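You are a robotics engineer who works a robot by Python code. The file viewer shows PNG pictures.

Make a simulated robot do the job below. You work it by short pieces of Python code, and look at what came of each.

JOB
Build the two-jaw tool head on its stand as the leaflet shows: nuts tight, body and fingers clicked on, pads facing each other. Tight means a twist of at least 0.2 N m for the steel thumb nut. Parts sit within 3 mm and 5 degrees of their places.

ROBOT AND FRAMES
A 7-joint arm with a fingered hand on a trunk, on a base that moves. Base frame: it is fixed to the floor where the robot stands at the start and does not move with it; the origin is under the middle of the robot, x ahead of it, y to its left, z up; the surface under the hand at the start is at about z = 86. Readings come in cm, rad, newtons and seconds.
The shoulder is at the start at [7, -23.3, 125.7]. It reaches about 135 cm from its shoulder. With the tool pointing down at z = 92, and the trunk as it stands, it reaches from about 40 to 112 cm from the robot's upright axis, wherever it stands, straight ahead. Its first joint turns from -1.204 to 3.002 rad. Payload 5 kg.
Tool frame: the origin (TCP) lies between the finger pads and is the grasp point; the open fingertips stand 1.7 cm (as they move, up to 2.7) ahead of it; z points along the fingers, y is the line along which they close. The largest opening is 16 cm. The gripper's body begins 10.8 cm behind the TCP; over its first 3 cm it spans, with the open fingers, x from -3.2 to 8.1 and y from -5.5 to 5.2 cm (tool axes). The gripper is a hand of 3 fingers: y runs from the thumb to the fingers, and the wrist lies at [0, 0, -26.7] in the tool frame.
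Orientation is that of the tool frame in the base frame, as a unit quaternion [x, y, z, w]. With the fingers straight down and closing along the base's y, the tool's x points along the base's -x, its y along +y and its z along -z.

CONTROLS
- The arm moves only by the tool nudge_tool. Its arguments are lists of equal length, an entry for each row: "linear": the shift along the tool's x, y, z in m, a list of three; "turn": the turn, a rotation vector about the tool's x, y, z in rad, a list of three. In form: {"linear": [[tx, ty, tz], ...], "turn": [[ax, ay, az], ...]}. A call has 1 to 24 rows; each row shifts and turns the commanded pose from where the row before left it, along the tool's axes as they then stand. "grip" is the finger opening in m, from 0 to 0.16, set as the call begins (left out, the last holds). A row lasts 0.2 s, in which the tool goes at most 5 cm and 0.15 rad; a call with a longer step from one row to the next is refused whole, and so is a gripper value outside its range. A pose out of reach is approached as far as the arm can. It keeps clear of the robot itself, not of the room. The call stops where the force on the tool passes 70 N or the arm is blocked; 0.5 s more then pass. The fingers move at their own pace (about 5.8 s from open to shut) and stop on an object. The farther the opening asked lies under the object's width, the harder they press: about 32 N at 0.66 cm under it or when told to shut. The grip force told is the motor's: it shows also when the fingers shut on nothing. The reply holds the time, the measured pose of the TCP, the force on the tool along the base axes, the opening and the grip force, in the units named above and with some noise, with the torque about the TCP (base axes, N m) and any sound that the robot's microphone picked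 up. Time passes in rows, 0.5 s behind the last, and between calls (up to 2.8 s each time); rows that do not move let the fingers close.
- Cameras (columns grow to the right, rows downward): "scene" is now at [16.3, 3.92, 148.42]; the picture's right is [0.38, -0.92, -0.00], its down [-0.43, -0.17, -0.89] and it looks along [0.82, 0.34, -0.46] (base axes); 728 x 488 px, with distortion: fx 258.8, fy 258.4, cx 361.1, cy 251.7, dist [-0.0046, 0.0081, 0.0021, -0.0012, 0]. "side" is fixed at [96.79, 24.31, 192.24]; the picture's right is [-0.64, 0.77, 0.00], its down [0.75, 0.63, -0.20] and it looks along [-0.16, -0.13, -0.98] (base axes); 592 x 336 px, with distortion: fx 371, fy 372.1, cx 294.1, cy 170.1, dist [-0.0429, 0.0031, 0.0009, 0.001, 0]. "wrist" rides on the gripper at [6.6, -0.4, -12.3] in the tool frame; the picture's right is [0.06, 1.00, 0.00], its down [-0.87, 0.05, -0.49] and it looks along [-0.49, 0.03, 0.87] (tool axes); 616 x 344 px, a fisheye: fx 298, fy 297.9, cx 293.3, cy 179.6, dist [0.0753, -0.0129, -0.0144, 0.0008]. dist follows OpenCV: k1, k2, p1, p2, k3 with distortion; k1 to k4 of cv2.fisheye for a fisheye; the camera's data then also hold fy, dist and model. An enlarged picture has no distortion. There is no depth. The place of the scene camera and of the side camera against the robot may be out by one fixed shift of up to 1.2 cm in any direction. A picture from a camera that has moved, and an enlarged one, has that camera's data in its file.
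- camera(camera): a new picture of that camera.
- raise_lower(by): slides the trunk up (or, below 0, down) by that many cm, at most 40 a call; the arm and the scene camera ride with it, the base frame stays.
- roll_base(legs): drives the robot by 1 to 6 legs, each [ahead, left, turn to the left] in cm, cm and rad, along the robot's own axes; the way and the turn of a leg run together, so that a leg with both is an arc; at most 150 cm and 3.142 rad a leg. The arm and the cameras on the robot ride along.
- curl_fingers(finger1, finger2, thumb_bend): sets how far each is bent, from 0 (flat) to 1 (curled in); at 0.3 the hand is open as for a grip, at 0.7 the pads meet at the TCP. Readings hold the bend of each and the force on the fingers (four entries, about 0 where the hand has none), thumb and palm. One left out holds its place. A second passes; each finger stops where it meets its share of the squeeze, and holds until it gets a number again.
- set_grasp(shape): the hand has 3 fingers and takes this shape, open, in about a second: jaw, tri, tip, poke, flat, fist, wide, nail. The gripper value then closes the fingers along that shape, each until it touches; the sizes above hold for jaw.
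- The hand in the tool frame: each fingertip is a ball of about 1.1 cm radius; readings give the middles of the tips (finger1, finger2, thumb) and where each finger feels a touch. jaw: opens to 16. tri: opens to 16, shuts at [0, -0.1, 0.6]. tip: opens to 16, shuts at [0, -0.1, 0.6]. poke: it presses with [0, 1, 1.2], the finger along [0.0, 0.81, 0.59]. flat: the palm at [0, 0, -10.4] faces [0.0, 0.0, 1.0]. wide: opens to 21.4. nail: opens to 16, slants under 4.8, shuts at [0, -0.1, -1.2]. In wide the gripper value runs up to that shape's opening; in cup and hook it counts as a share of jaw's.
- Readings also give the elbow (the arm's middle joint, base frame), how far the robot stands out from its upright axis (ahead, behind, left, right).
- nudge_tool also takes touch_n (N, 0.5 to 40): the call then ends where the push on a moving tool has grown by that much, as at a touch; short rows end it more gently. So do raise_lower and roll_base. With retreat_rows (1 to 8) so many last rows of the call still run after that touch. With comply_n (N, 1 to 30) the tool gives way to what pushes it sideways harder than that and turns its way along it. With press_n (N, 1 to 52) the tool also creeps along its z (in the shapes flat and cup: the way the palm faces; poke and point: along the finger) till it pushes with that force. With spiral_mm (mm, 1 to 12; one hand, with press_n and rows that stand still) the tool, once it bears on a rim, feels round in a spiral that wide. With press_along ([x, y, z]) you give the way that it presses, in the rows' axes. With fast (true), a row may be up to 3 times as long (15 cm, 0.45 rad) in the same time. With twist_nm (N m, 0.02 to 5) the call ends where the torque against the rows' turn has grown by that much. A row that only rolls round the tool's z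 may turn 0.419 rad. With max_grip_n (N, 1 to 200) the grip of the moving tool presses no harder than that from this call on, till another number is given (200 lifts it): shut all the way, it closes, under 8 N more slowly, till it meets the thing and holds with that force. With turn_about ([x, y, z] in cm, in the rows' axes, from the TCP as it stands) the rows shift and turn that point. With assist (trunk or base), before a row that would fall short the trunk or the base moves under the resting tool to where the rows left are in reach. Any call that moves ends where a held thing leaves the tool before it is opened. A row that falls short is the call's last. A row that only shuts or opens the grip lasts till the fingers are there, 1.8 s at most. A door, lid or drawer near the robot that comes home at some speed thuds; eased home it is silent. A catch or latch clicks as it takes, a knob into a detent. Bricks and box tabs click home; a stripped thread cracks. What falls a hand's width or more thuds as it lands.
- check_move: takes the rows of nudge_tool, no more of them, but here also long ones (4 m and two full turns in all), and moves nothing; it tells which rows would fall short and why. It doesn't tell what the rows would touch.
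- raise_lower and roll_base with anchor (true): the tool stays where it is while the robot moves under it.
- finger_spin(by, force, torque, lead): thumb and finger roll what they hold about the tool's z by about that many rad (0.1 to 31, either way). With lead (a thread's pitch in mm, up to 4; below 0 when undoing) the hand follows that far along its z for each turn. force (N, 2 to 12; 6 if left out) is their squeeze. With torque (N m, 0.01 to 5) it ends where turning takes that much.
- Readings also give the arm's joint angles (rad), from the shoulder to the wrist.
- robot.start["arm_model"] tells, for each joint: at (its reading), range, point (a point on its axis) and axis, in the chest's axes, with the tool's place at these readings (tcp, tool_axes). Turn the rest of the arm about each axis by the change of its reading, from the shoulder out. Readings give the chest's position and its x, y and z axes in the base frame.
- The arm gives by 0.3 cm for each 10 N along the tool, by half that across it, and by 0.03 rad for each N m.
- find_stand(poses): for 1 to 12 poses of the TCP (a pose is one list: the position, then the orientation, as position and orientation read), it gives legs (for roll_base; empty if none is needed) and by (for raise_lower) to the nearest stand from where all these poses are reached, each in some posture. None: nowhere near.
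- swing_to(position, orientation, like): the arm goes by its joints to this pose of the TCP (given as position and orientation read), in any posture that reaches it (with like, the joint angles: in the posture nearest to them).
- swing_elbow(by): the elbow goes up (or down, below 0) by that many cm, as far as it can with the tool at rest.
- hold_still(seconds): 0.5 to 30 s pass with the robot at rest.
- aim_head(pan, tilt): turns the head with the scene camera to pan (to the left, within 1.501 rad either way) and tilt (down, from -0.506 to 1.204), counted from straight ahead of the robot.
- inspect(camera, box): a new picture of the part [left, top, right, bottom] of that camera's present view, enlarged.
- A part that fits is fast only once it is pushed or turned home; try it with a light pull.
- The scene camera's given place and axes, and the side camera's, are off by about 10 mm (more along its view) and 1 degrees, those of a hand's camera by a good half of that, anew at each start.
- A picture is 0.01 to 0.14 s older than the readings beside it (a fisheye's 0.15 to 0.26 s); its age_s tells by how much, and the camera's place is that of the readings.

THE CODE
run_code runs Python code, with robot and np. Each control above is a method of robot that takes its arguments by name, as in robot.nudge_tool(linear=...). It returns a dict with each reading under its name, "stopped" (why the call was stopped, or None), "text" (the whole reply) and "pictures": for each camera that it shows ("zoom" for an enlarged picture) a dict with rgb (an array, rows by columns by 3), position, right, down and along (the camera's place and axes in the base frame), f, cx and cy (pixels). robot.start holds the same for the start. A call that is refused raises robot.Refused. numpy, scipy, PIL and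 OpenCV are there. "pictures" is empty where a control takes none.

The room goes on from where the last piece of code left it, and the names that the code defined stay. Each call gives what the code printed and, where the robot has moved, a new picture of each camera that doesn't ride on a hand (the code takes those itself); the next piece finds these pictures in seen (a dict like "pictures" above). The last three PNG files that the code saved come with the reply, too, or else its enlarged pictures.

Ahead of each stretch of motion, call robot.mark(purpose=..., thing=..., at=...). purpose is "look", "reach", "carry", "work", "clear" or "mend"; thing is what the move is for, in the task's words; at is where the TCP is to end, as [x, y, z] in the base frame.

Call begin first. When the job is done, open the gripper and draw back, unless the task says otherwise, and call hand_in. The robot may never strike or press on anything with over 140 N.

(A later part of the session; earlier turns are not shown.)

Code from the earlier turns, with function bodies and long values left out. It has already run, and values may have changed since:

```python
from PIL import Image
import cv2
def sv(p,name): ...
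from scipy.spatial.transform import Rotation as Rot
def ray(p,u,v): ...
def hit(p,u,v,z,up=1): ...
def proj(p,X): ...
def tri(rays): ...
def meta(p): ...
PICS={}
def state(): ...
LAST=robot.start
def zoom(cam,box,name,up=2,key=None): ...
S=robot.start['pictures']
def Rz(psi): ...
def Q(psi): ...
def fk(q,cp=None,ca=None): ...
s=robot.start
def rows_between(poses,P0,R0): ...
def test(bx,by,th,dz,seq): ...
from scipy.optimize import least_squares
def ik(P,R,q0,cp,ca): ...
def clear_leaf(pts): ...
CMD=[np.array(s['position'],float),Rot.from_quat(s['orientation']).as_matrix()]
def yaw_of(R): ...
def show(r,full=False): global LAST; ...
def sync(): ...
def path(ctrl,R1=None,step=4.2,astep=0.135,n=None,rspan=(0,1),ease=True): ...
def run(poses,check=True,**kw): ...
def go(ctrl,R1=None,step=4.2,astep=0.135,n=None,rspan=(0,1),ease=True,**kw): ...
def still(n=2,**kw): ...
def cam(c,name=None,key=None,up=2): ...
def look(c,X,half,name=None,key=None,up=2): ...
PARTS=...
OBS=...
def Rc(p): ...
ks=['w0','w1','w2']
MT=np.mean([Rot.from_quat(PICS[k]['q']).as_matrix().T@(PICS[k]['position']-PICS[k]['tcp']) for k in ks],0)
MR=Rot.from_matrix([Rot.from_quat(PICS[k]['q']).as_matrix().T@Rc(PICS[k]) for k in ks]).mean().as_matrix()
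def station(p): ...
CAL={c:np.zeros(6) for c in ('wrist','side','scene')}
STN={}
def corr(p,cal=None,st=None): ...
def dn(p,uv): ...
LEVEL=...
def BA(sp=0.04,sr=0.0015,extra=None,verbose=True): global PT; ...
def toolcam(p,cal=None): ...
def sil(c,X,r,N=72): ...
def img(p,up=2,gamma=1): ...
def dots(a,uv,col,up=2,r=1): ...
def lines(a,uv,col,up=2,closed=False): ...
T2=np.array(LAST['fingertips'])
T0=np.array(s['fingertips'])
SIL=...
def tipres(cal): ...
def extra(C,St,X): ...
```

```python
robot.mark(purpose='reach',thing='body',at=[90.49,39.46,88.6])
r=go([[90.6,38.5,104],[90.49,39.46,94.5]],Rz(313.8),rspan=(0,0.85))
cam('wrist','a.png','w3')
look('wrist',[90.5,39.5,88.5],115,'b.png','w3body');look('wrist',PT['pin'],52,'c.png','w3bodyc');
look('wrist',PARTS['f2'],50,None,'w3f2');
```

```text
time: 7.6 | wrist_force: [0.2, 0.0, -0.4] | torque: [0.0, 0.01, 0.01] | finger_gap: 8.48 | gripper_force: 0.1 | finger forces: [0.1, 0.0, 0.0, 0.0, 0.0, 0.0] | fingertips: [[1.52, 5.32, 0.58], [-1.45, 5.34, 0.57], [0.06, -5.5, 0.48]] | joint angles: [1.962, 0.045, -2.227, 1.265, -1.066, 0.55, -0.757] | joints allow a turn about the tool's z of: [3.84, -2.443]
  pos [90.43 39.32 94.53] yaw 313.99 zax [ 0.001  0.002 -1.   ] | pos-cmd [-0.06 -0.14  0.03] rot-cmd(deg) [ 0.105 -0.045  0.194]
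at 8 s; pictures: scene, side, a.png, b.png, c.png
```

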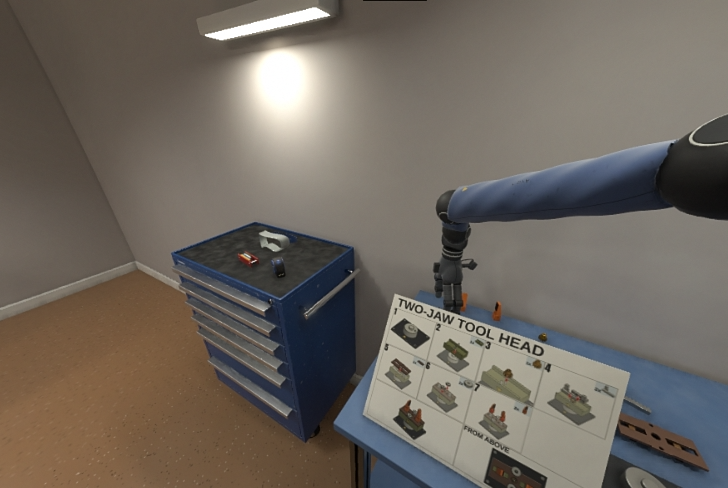

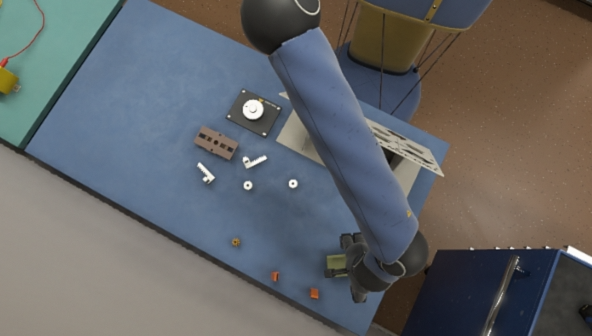

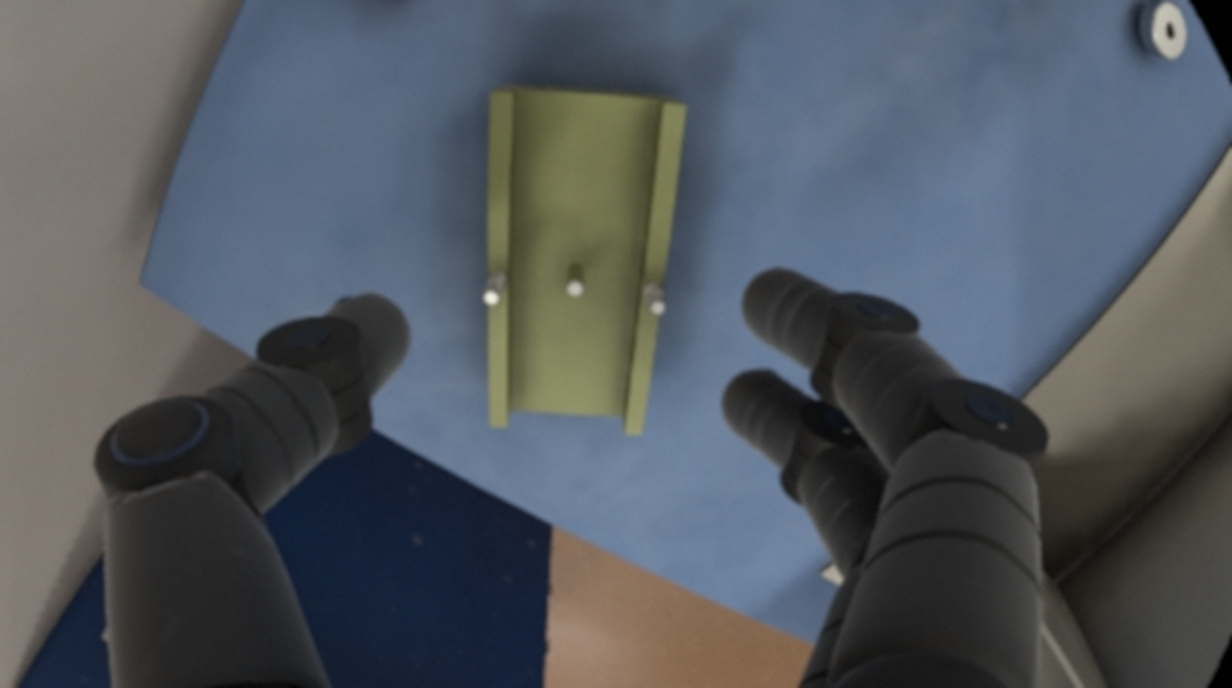

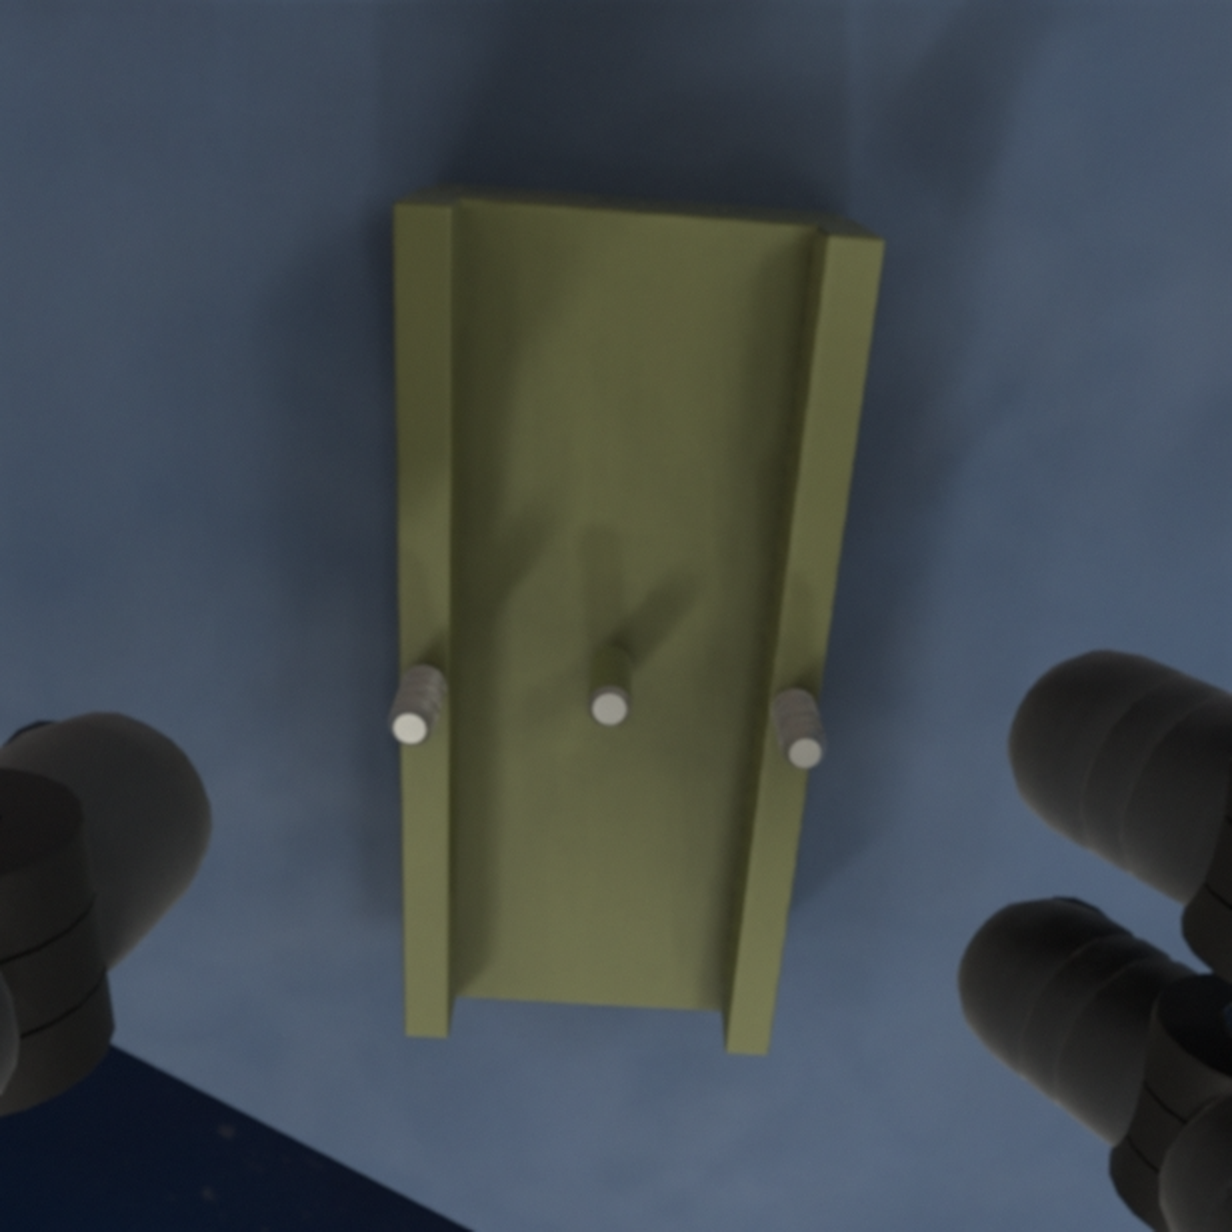

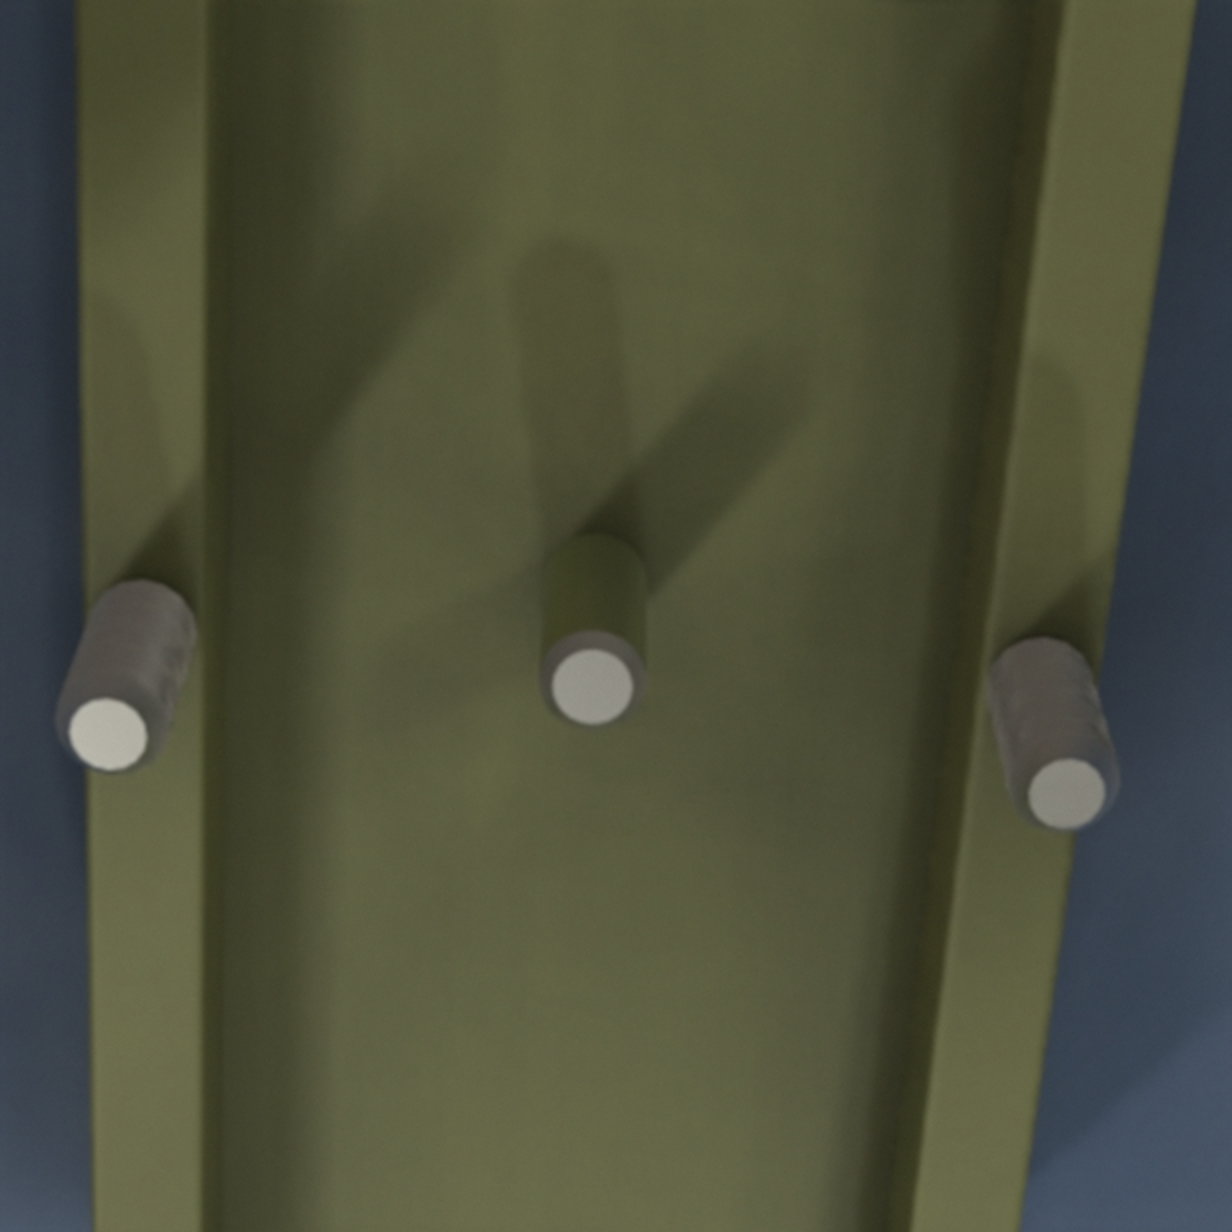

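```python
OBS['w3body']=dict(b1=(884,240),b2=(768,1055),b3=(406,1036),b4=(395,204),studF=(805,753),studB=(409,728),pin=(609,708),i1=(829,236),i2=(726,1053),i3=(448,1038),i4=(452,207),g3=(457,997))
OBS['w3bodyc']=dict(studF=(1066.5,793),studB=(108,734),pin=(592.5,686))
OBS['w3']=dict(nut2=(1170,31))
OBS['w2body'].update(i1=(494,300),i2=(951,928),i3=(691,1053),i4=(217,460),g3=(692,1002))
def mount():
    global MT,MR
    d={station(p):p for p in PICS.values() if p.get('cam')=='wrist'}
    a=[Rot.from_quat(p['q']).as_matrix().T@(p['position']-p['tcp']) for p in d.values()]
    MT=np.mean(a,0); MR=Rot.from_matrix([Rot.from_quat(p['q']).as_matrix().T@Rc(p) for p in d.values()]).mean().as_matrix()
    print('mount',MT,np.std(a,0),len(a))
mount(); BA(extra=extra,sp=0.05,sr=0.002); print(toolcam(PICS['w2'])['position'])
c=np.mean([PT[k] for k in ('b1','b2','b3','b4')],0); d=PT['b1']-PT['b2']+PT['b4']-PT['b3']; print(c,np.degrees(np.arctan2(d[1],d[0]))%360,np.linalg.norm(d)/2,np.linalg.norm(PT['b1']-PT['b4']),np.linalg.norm(PT['i1']-PT['i4']),np.linalg.norm(PT['i2']-PT['i3']),np.linalg.norm(PT['studF']-PT['studB']))
```

```text
mount [  6.652  -0.388 -12.233] [0.067 0.033 0.04 ] 4
zs1 rms px 0.54 max 1.18 pl3
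zs2 rms px 0.41 max 0.69 cBL
zs3 rms px 0.27 max 0.54 b2
zc1 rms px 0.24 max 0.67 spin
w0stand rms px 0.32 max 0.80 pl1
w0parts rms px 0.41 max 0.85 cBL
w0body rms px 0.64 max 1.22 studF
w1stand rms px 0.47 max 1.20 pl3
w1cover rms px 0.27 max 0.55 cHB
w1rackA rms px 0.33 max 0.44 nut1
w1 rms px 0.71 max 1.31 pinion
w2 rms px 0.64 max 0.91 nut2
w2body rms px 0.24 max 0.50 studB
w3body rms px 0.22 max 0.52 g3
w3bodyc rms px 0.21 max 0.30 studB
w3 rms px 0.44 max 0.51 nut2
wrist [ 0.252 -0.277 -0.864] [-0.249  0.226 -0.094] +- [0.037 0.04  0.104] [0.102 0.104 0.114]
side [ 0.517  0.504 -1.283] [0.532 0.171 0.668] +- [0.398 0.364 0.171] [0.19  0.211 0.113]
scene [ 0.091 -0.287 -0.608] [0.951 0.099 0.336] +- [0.247 0.315 0.224] [0.224 0.186 0.2  ]
scene [ 16.3    3.92 148.42] [-0.001 -0.001  0.001] [ 0.011 -0.014 -0.005]
wrist [ 61.76 -12.94 127.86] [-0.016  0.034  0.016] [ 0.003 -0.022 -0.059]
wrist [ 86.84 -15.52 122.37] [ 0.114 -0.016 -0.079] [ 0.065 -0.228 -0.094]
wrist [ 94.09  18.37 122.24] [-0.082 -0.062  0.009] [-0.073  0.146  0.024]
wrist [ 95.37  34.72 106.7 ] [0.005 0.038 0.035] [-0.083  0.033  0.035]
b1 [92.474 33.083 89.338] [0.054 0.061 0.118]
b2 [84.233 41.65  89.343] [0.068 0.068 0.118]
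b3 [88.34  45.63  89.337] [0.071 0.078 0.119]
b4 [96.591 37.052 89.338] [0.06  0.07  0.119]
boss [ 72.952 -10.215  90.078] [0.065 0.049 0.113]
cBL [88.958 -5.714 87.853] [0.064 0.057 0.116]
cBR [ 91.696 -17.817  87.847] [0.083 0.067 0.116]
cC [ 87.518 -12.437  87.852] [0.073 0.058 0.116]
cFL [83.337 -7.01  87.846] [0.064 0.053 0.115]
cFR [ 86.053 -19.044  87.846] [0.087 0.067 0.116]
cHB [ 90.002 -11.876  87.853] [0.074 0.061 0.116]
cHF [ 85.023 -12.984  87.855] [0.073 0.057 0.116]
g3 [87.854 45.188 88.122] [0.078 0.101 0.159]
i1 [92.939 33.537 89.335] [0.055 0.063 0.122]
i2 [84.64  42.174 89.232] [0.074 0.078 0.136]
i3 [87.885 45.174 89.327] [0.077 0.099 0.151]
i4 [96.117 36.588 89.32 ] [0.059 0.071 0.131]
nut1 [91.244  3.183 87.29 ] [0.058 0.061 0.114]
nut2 [82.552 12.991 87.283] [0.051 0.053 0.114]
pin [90.416 39.362 89.769] [0.061 0.067 0.121]
pinion [105.683  11.044  88.008] [0.07  0.084 0.143]
pl1 [ 69.087 -18.09   86.697] [0.081 0.059 0.117]
pl2 [66.268 -4.512 86.691] [0.063 0.05  0.117]
pl3 [76.879 -2.291 86.683] [0.059 0.05  0.116]
pl4 [ 79.71  -15.898  86.694] [0.078 0.057 0.116]
spin [ 73.422 -12.365  89.96 ] [0.069 0.051 0.114]
studB [92.247 41.119 90.826] [0.062 0.072 0.118]
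studF [88.588 37.601 90.829] [0.059 0.062 0.117]
[  7.332  -0.177 -12.85 ]
[90.41  39.354 89.339] 313.8866695864511 11.894950255574765 5.71877899214536 4.405731059331808 4.41982564033406 5.076105302758602
at 8 s; pictures: none, as the robot has not moved
```

```python
r=go([CMD[0]+[0,0.03,-5.85]],n=4,grip=0.075)
r=still(3,grip=0.045)
cam('wrist','a.png','w4')
look('wrist',[90.4,39.35,88.5],165,'b.png','w4body');look('wrist',PT['pin'],75,'c.png','w4bodyc');
```

```text
time: 8.9 | wrist_force: [0.3, -0.3, -0.2] | torque: [-0.03, -0.03, -0.02] | finger_gap: 7.44 | gripper_force: 0.0 | finger forces: [0.1, 0.0, 0.0, 0.0, 0.0, 0.0] | fingertips: [[1.52, 4.75, 0.74], [-1.43, 4.84, 0.6], [-0.01, -4.85, 0.54]] | joint angles: [1.892, 0.042, -2.236, 1.253, -1.033, 0.492, -0.749] | joints allow a turn about the tool's z of: [3.84, -2.443]
  pos [90.32 39.56 88.62] yaw 313.95 zax [ 0.001  0.002 -1.   ] | pos-cmd [-0.17  0.07 -0.03] rot-cmd(deg) [ 0.105 -0.045  0.149]
time: 11.0 | wrist_force: [0.7, -0.7, 0.7] | mean force: [-0.02, 0.04, 0.13] | torque: [-0.01, 0.04, 0.01] | finger_gap: 5.28 | gripper_force: 31.9 | finger forces: [14.8, 14.9, 0.0, 0.1, 29.7, 0.0] | fingertips: [[1.51, 3.72, 0.56], [-1.52, 3.65, 0.53], [0.01, -3.76, 0.34]] | touch: [[1.5, 3.04, 0.58], [-1.51, 2.97, 0.55], [0.03, -2.79, 0.36]] | joint angles: [1.892, 0.04, -2.236, 1.251, -1.033, 0.494, -0.749] | joints allow a turn about the tool's z of: [3.84, -2.443]
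  pos [90.37 39.51 88.64] yaw 313.95 zax [ 0.001  0.002 -1.   ] | pos-cmd [-0.12  0.02 -0.01] rot-cmd(deg) [ 0.105 -0.045  0.149]
at 11 s; pictures: scene, side, a.png, b.png, c.png
```

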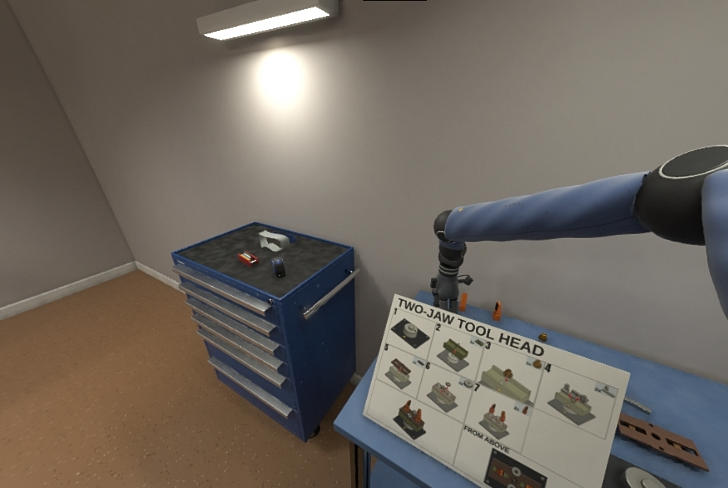

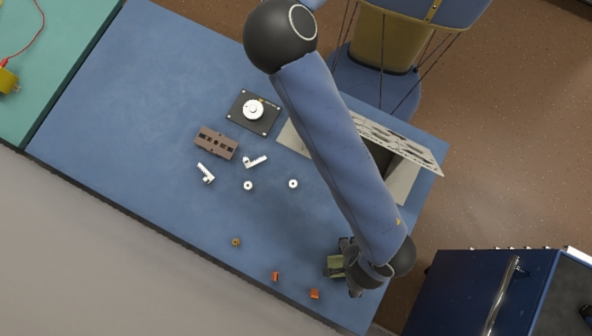

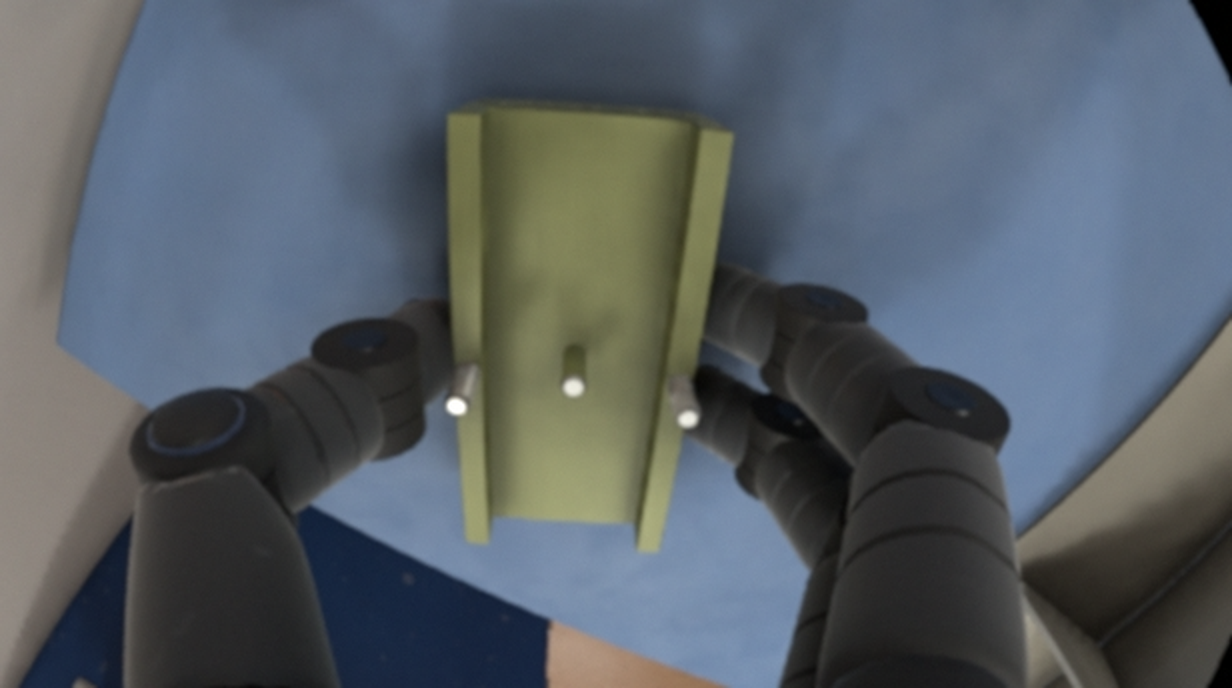

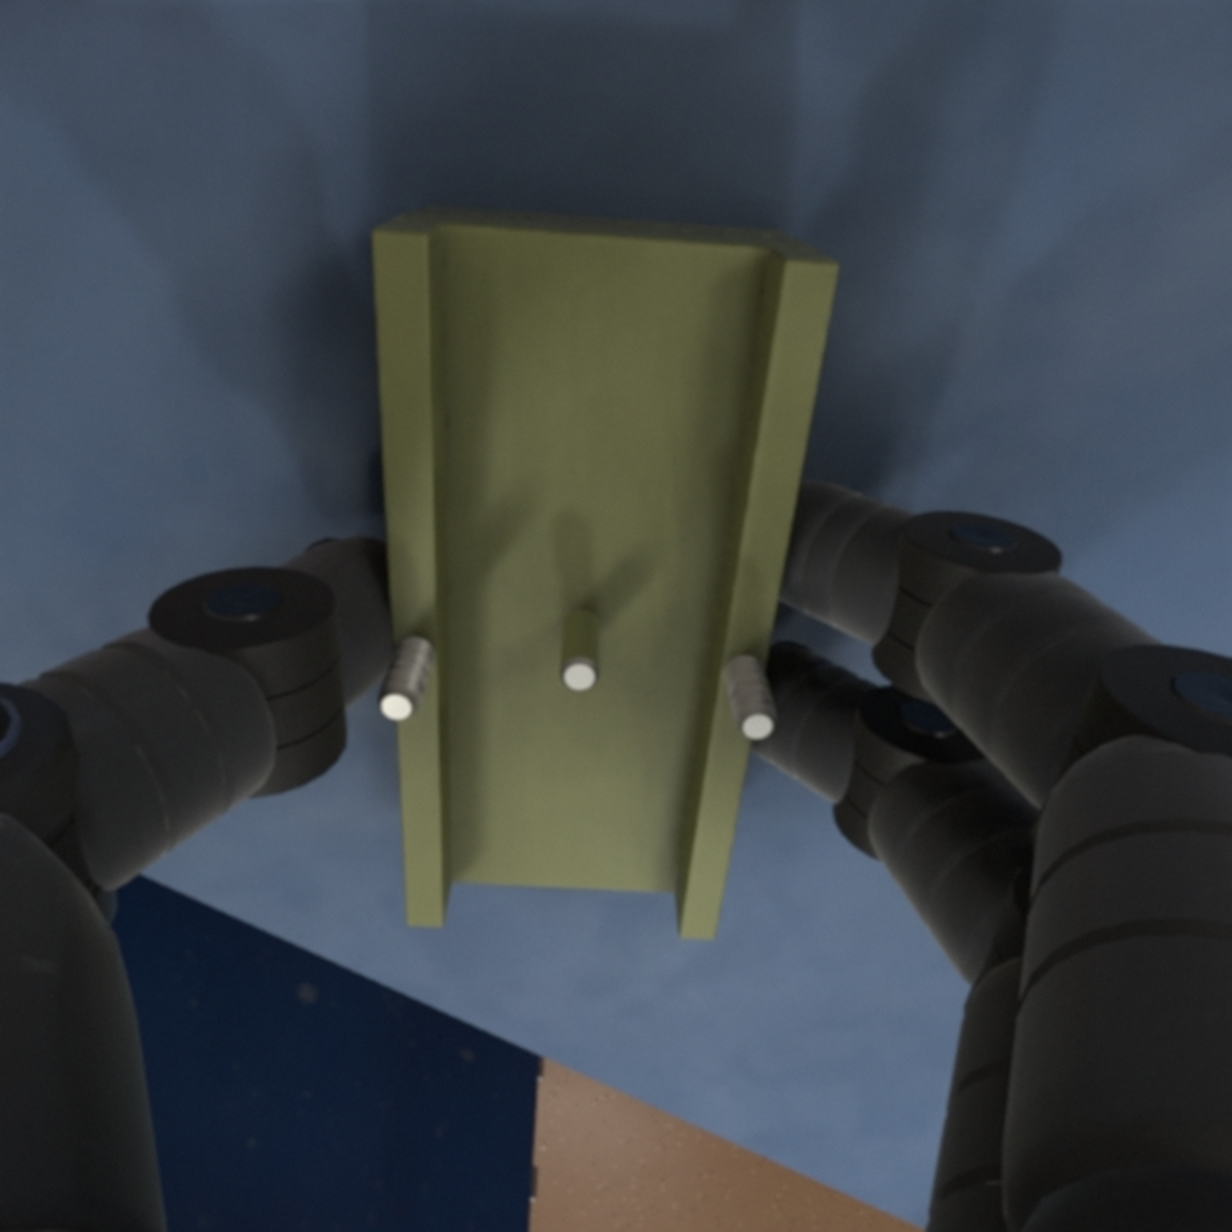

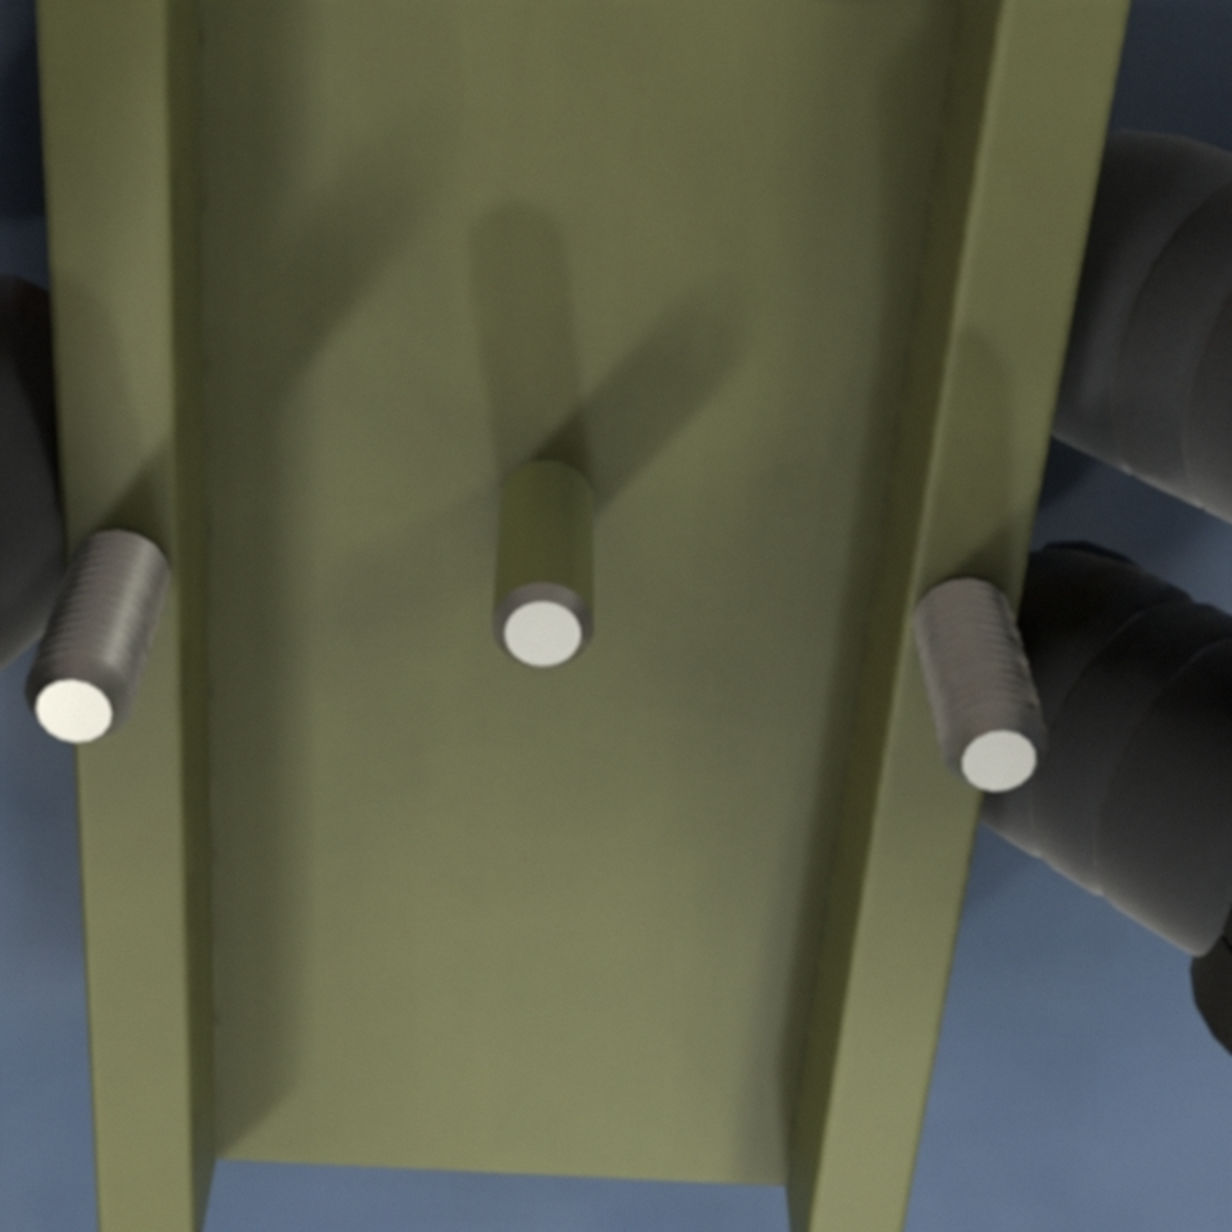

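```python
Sc={k:corr(dict(S[k],cam=k,tcp=None)) for k in ('scene','side')}
print('leaf corner',tri([ray(Sc['scene'],468,294),ray(Sc['side'],279,93)]), tri([ray(corr(PICS['zs1']),*dn(PICS['zs1'],(888,582))),ray(corr(PICS['w0stand']),*dn(PICS['w0stand'],(1149,819)))]))
def frame(o,xdir):
    x=np.array([xdir[0],xdir[1],0.]);x/=np.linalg.norm(x); return np.array(o,float),np.stack([x,np.cross([0,0,1],x),[0,0,1]],1)
# body frame: origin centre of wall tops, X to the right (seen from the mark), Y to the back
ob,Rb=frame(np.mean([PT[k] for k in ('b1','b2','b3','b4')],0),PT['b1']-PT['b2']+PT['b4']-PT['b3'])
BODY0={k:Rb.T@(PT[k]-ob) for k in ('b1','b2','b3','b4','studF','studB','pin','i1','i2','i3','i4','g3')}
os_,Rs=frame(np.mean([PT[k] for k in ('pl1','pl2','pl3','pl4')],0),PT['pl1']-PT['pl2']+PT['pl4']-PT['pl3'])
print(BODY0); print(os_,yaw_of(Rs),{k:Rs.T@(PT[k]-os_) for k in ('pl1','pl2','pl3','pl4','boss','spin')})
robot.mark(purpose='look',thing='stand',at=list(map(float,LAST['position'])))
show(robot.aim_head(pan=-0.42,tilt=0.7))
robot.mark(purpose='carry',thing='body',at=[72.97,-10.2,91.8])
r=go([CMD[0]+[0,0,12],[90,10,101],[90,-10,100],[75,-11,99],[72.97,-10.2,94.2]],Rz(281.7),rspan=(0.1,0.8))
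cam('wrist','a.png','w5')
look('wrist',[73,-11,92],170,'b.png','w5body');look('wrist',[73,-10.2,95.3],75,None,'w5bodyc');look('scene',[73,-10.2,91],60,'c.png','c5');
```

```text
leaf corner (array([ 71.458,  -0.284, 112.593]), [np.float64(0.10672230254103439), np.float64(0.10672230254102674)]) (array([75.589,  0.614, 86.206]), [np.float64(0.029897149536361526), np.float64(0.029897149536367715)])
{'b1': array([ 5.951, -2.859, -0.001]), 'b2': array([-5.937, -2.859,  0.004]), 'b3': array([-5.958,  2.859, -0.002]), 'b4': array([ 5.944,  2.859, -0.001]), 'studF': array([-0.   , -2.527,  1.49 ]), 'studB': array([0.001, 2.549, 1.488]), 'pin': array([-0.001,  0.01 ,  0.43 ]), 'i1': array([ 5.945, -2.21 , -0.004]), 'i2': array([-6.033, -2.203, -0.106]), 'i3': array([-5.945,  2.215, -0.012]), 'i4': array([ 5.949,  2.196, -0.019]), 'g3': array([-5.977,  2.203, -1.217])}
[ 72.986 -10.198  86.691] 281.7420726988366 {'pl1': array([ 6.934, -5.424,  0.006]), 'pl2': array([-6.934, -5.42 , -0.001]), 'pl3': array([-6.949,  5.42 , -0.008]), 'pl4': array([6.95 , 5.424, 0.003]), 'boss': array([ 0.01 , -0.037,  3.387]), 'spin': array([ 2.211, -0.014,  3.269])}
time: 12.5 | wrist_force: [-1.2, 0.1, -0.2] | torque: [0.01, -0.02, -0.01] | finger_gap: 5.28 | gripper_force: 31.7 | finger forces: [15.0, 14.8, 0.1, 0.1, 29.6, 0.0] | fingertips: [[1.51, 3.72, 0.56], [-1.52, 3.65, 0.53], [0.01, -3.76, 0.34]] | touch: [[1.46, 3.01, 0.6], [-1.48, 2.97, 0.52], [0.01, -2.84, 0.37]] | joint angles: [1.892, 0.042, -2.236, 1.253, -1.033, 0.492, -0.747]
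  pos [90.38 39.49 88.66] yaw 313.95 zax [ 0.001  0.002 -1.   ] | pos-cmd [-0.11  0.    0.01] rot-cmd(deg) [ 0.105 -0.045  0.149]
time: 16.8 | wrist_force: [-0.7, 0.4, -3.7] | torque: [0.01, 0.02, -0.01] | finger_gap: 5.28 | gripper_force: 32.2 | finger forces: [15.0, 14.9, 0.0, 0.1, 29.9, 0.0] | fingertips: [[1.51, 3.72, 0.56], [-1.52, 3.65, 0.53], [0.01, -3.76, 0.34]] | touch: [[1.42, 3.04, 0.63], [-1.48, 2.95, 0.59], [0.03, -2.79, 0.43]] | joint angles: [2.22, 0.988, -2.29, 2.276, -1.237, 0.15, -0.236] | joints allow a turn about the tool's z of: [3.142, -2.618]
  pos [ 72.83 -10.26  94.29] yaw 281.61 zax [ 0.003 -0.003 -1.   ] | pos-cmd [-0.14 -0.06  0.09] rot-cmd(deg) [-0.145 -0.178 -0.093]
at 17 s; pictures: scene, side, a.png, b.png, c.png
```

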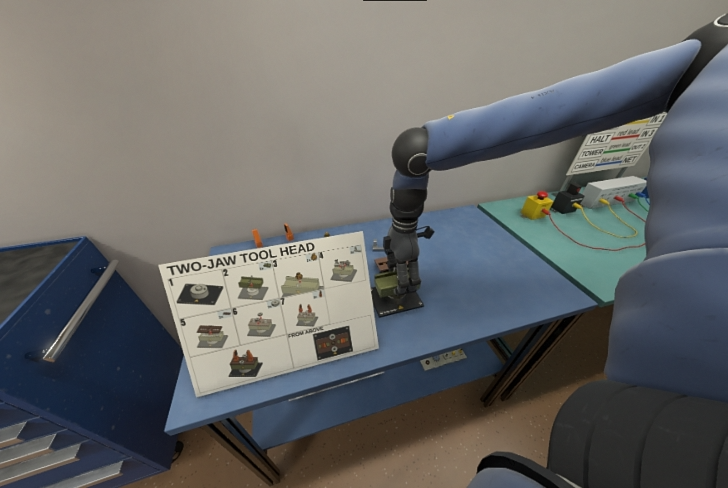

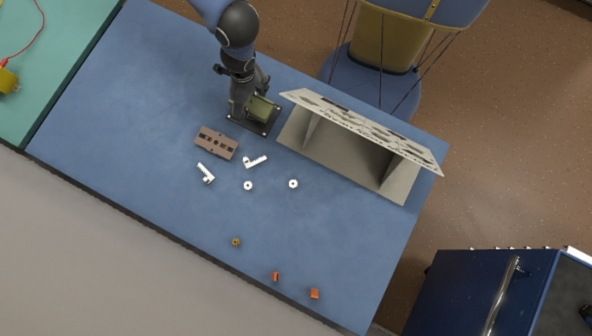

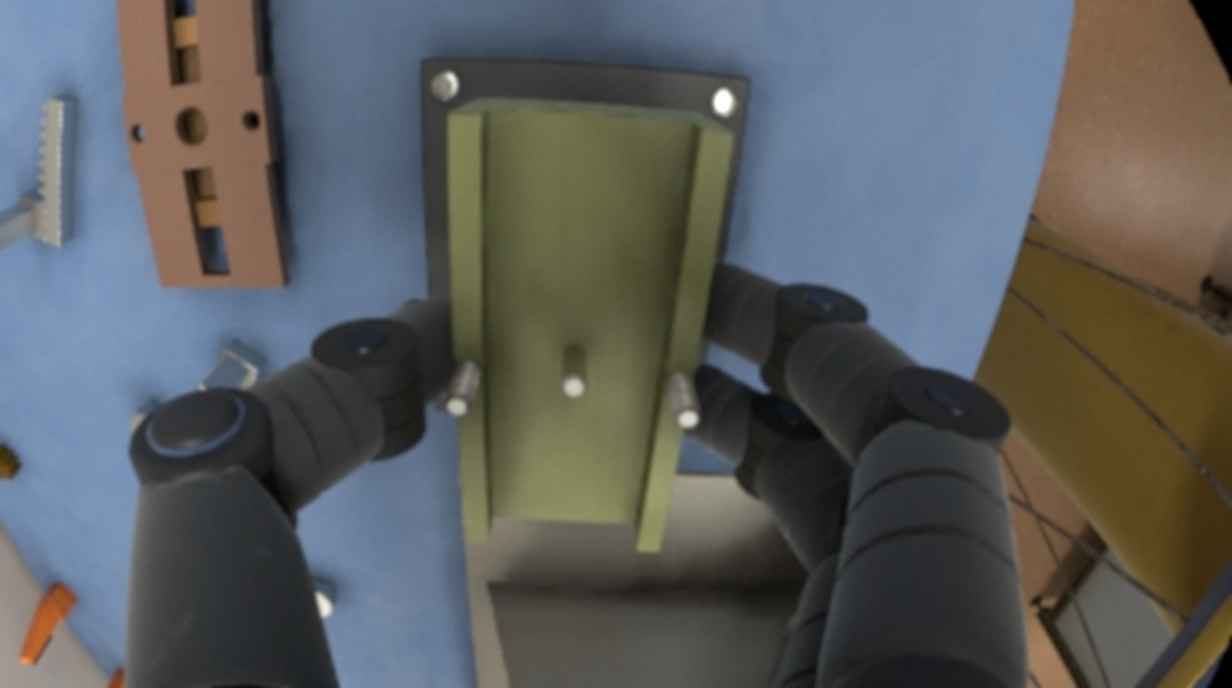

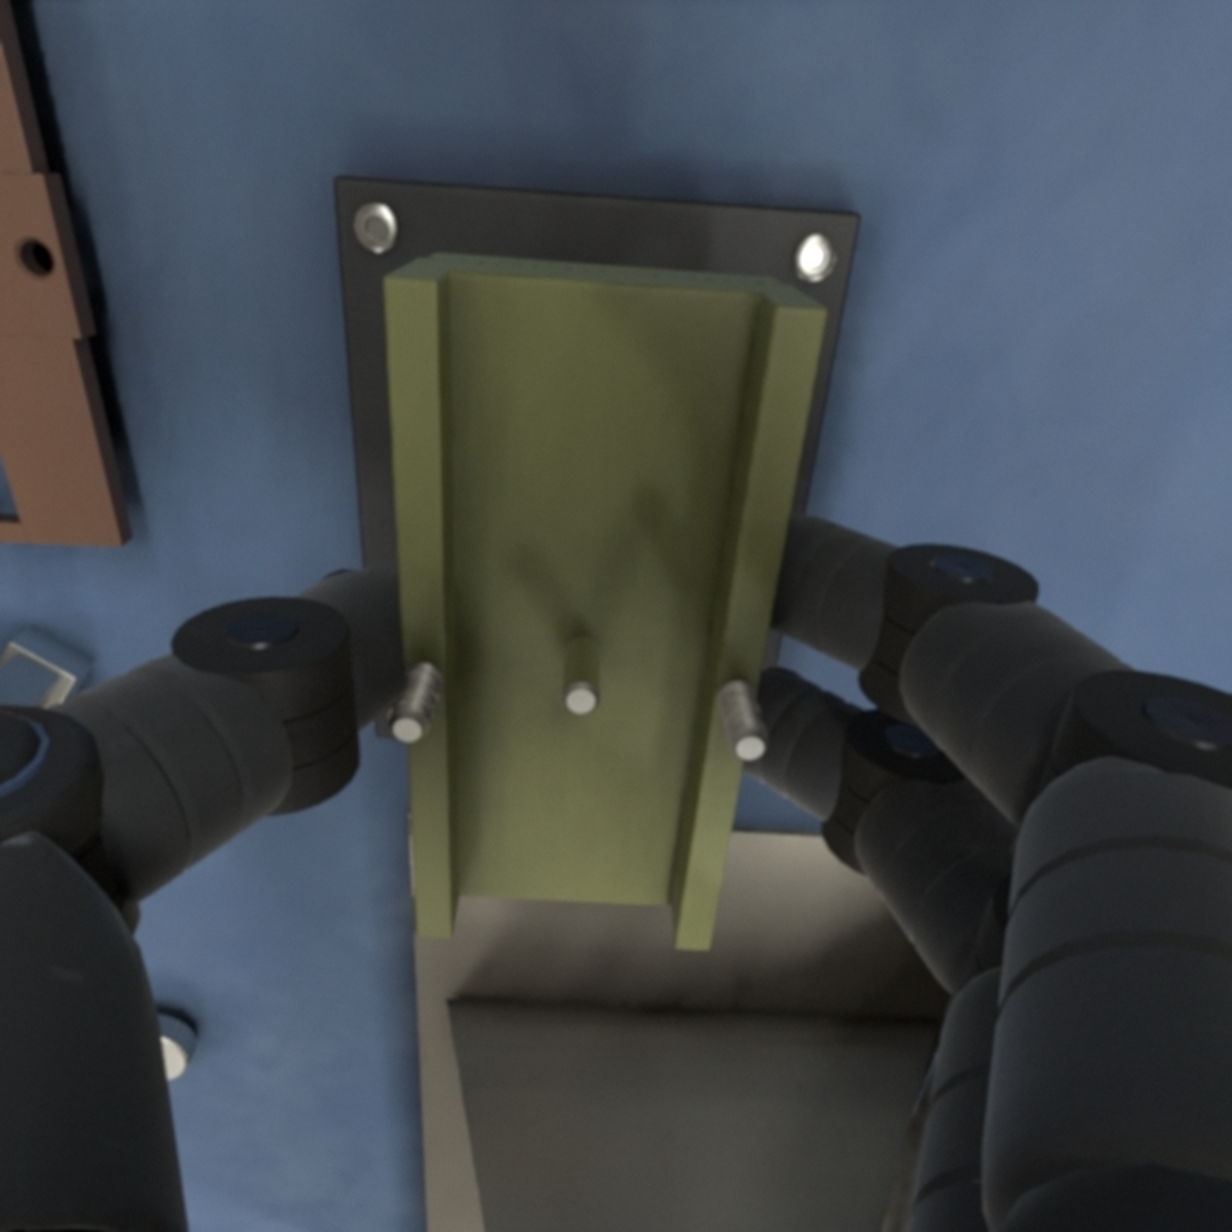

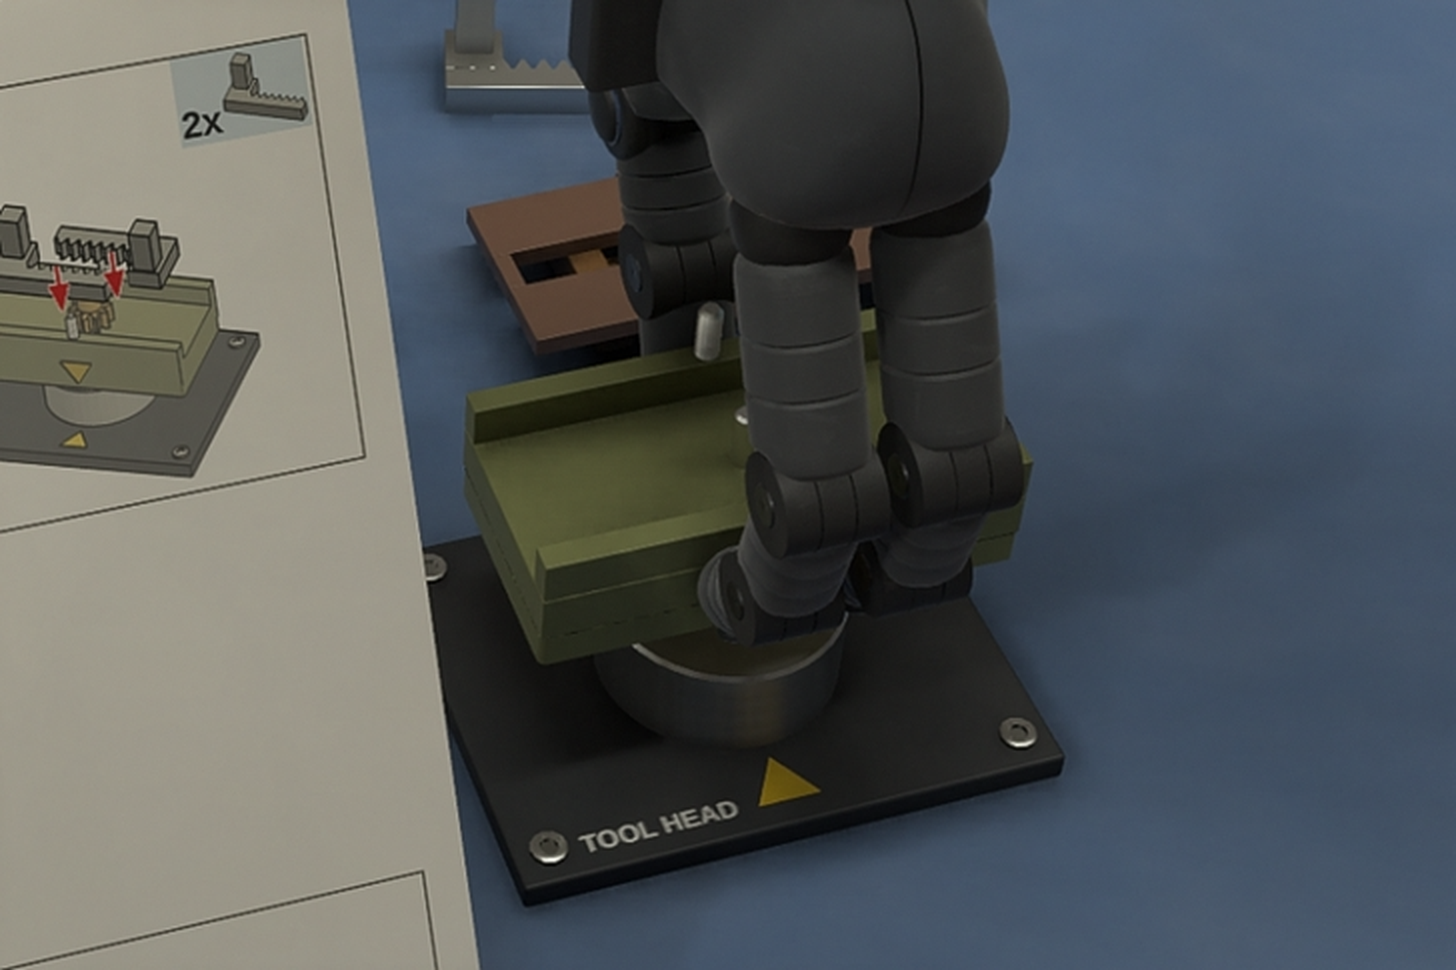

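```python
zoom('wrist',[200,10,385,120],'a.png',key='w5end')
look('wrist',PT['cC']+[0,2.5,0],62,'b.png','w5cover')
look('side',[73,-9,91],49,'c.png','s5');
```

```text
at 17 s; pictures: a.png, b.png, c.png
```

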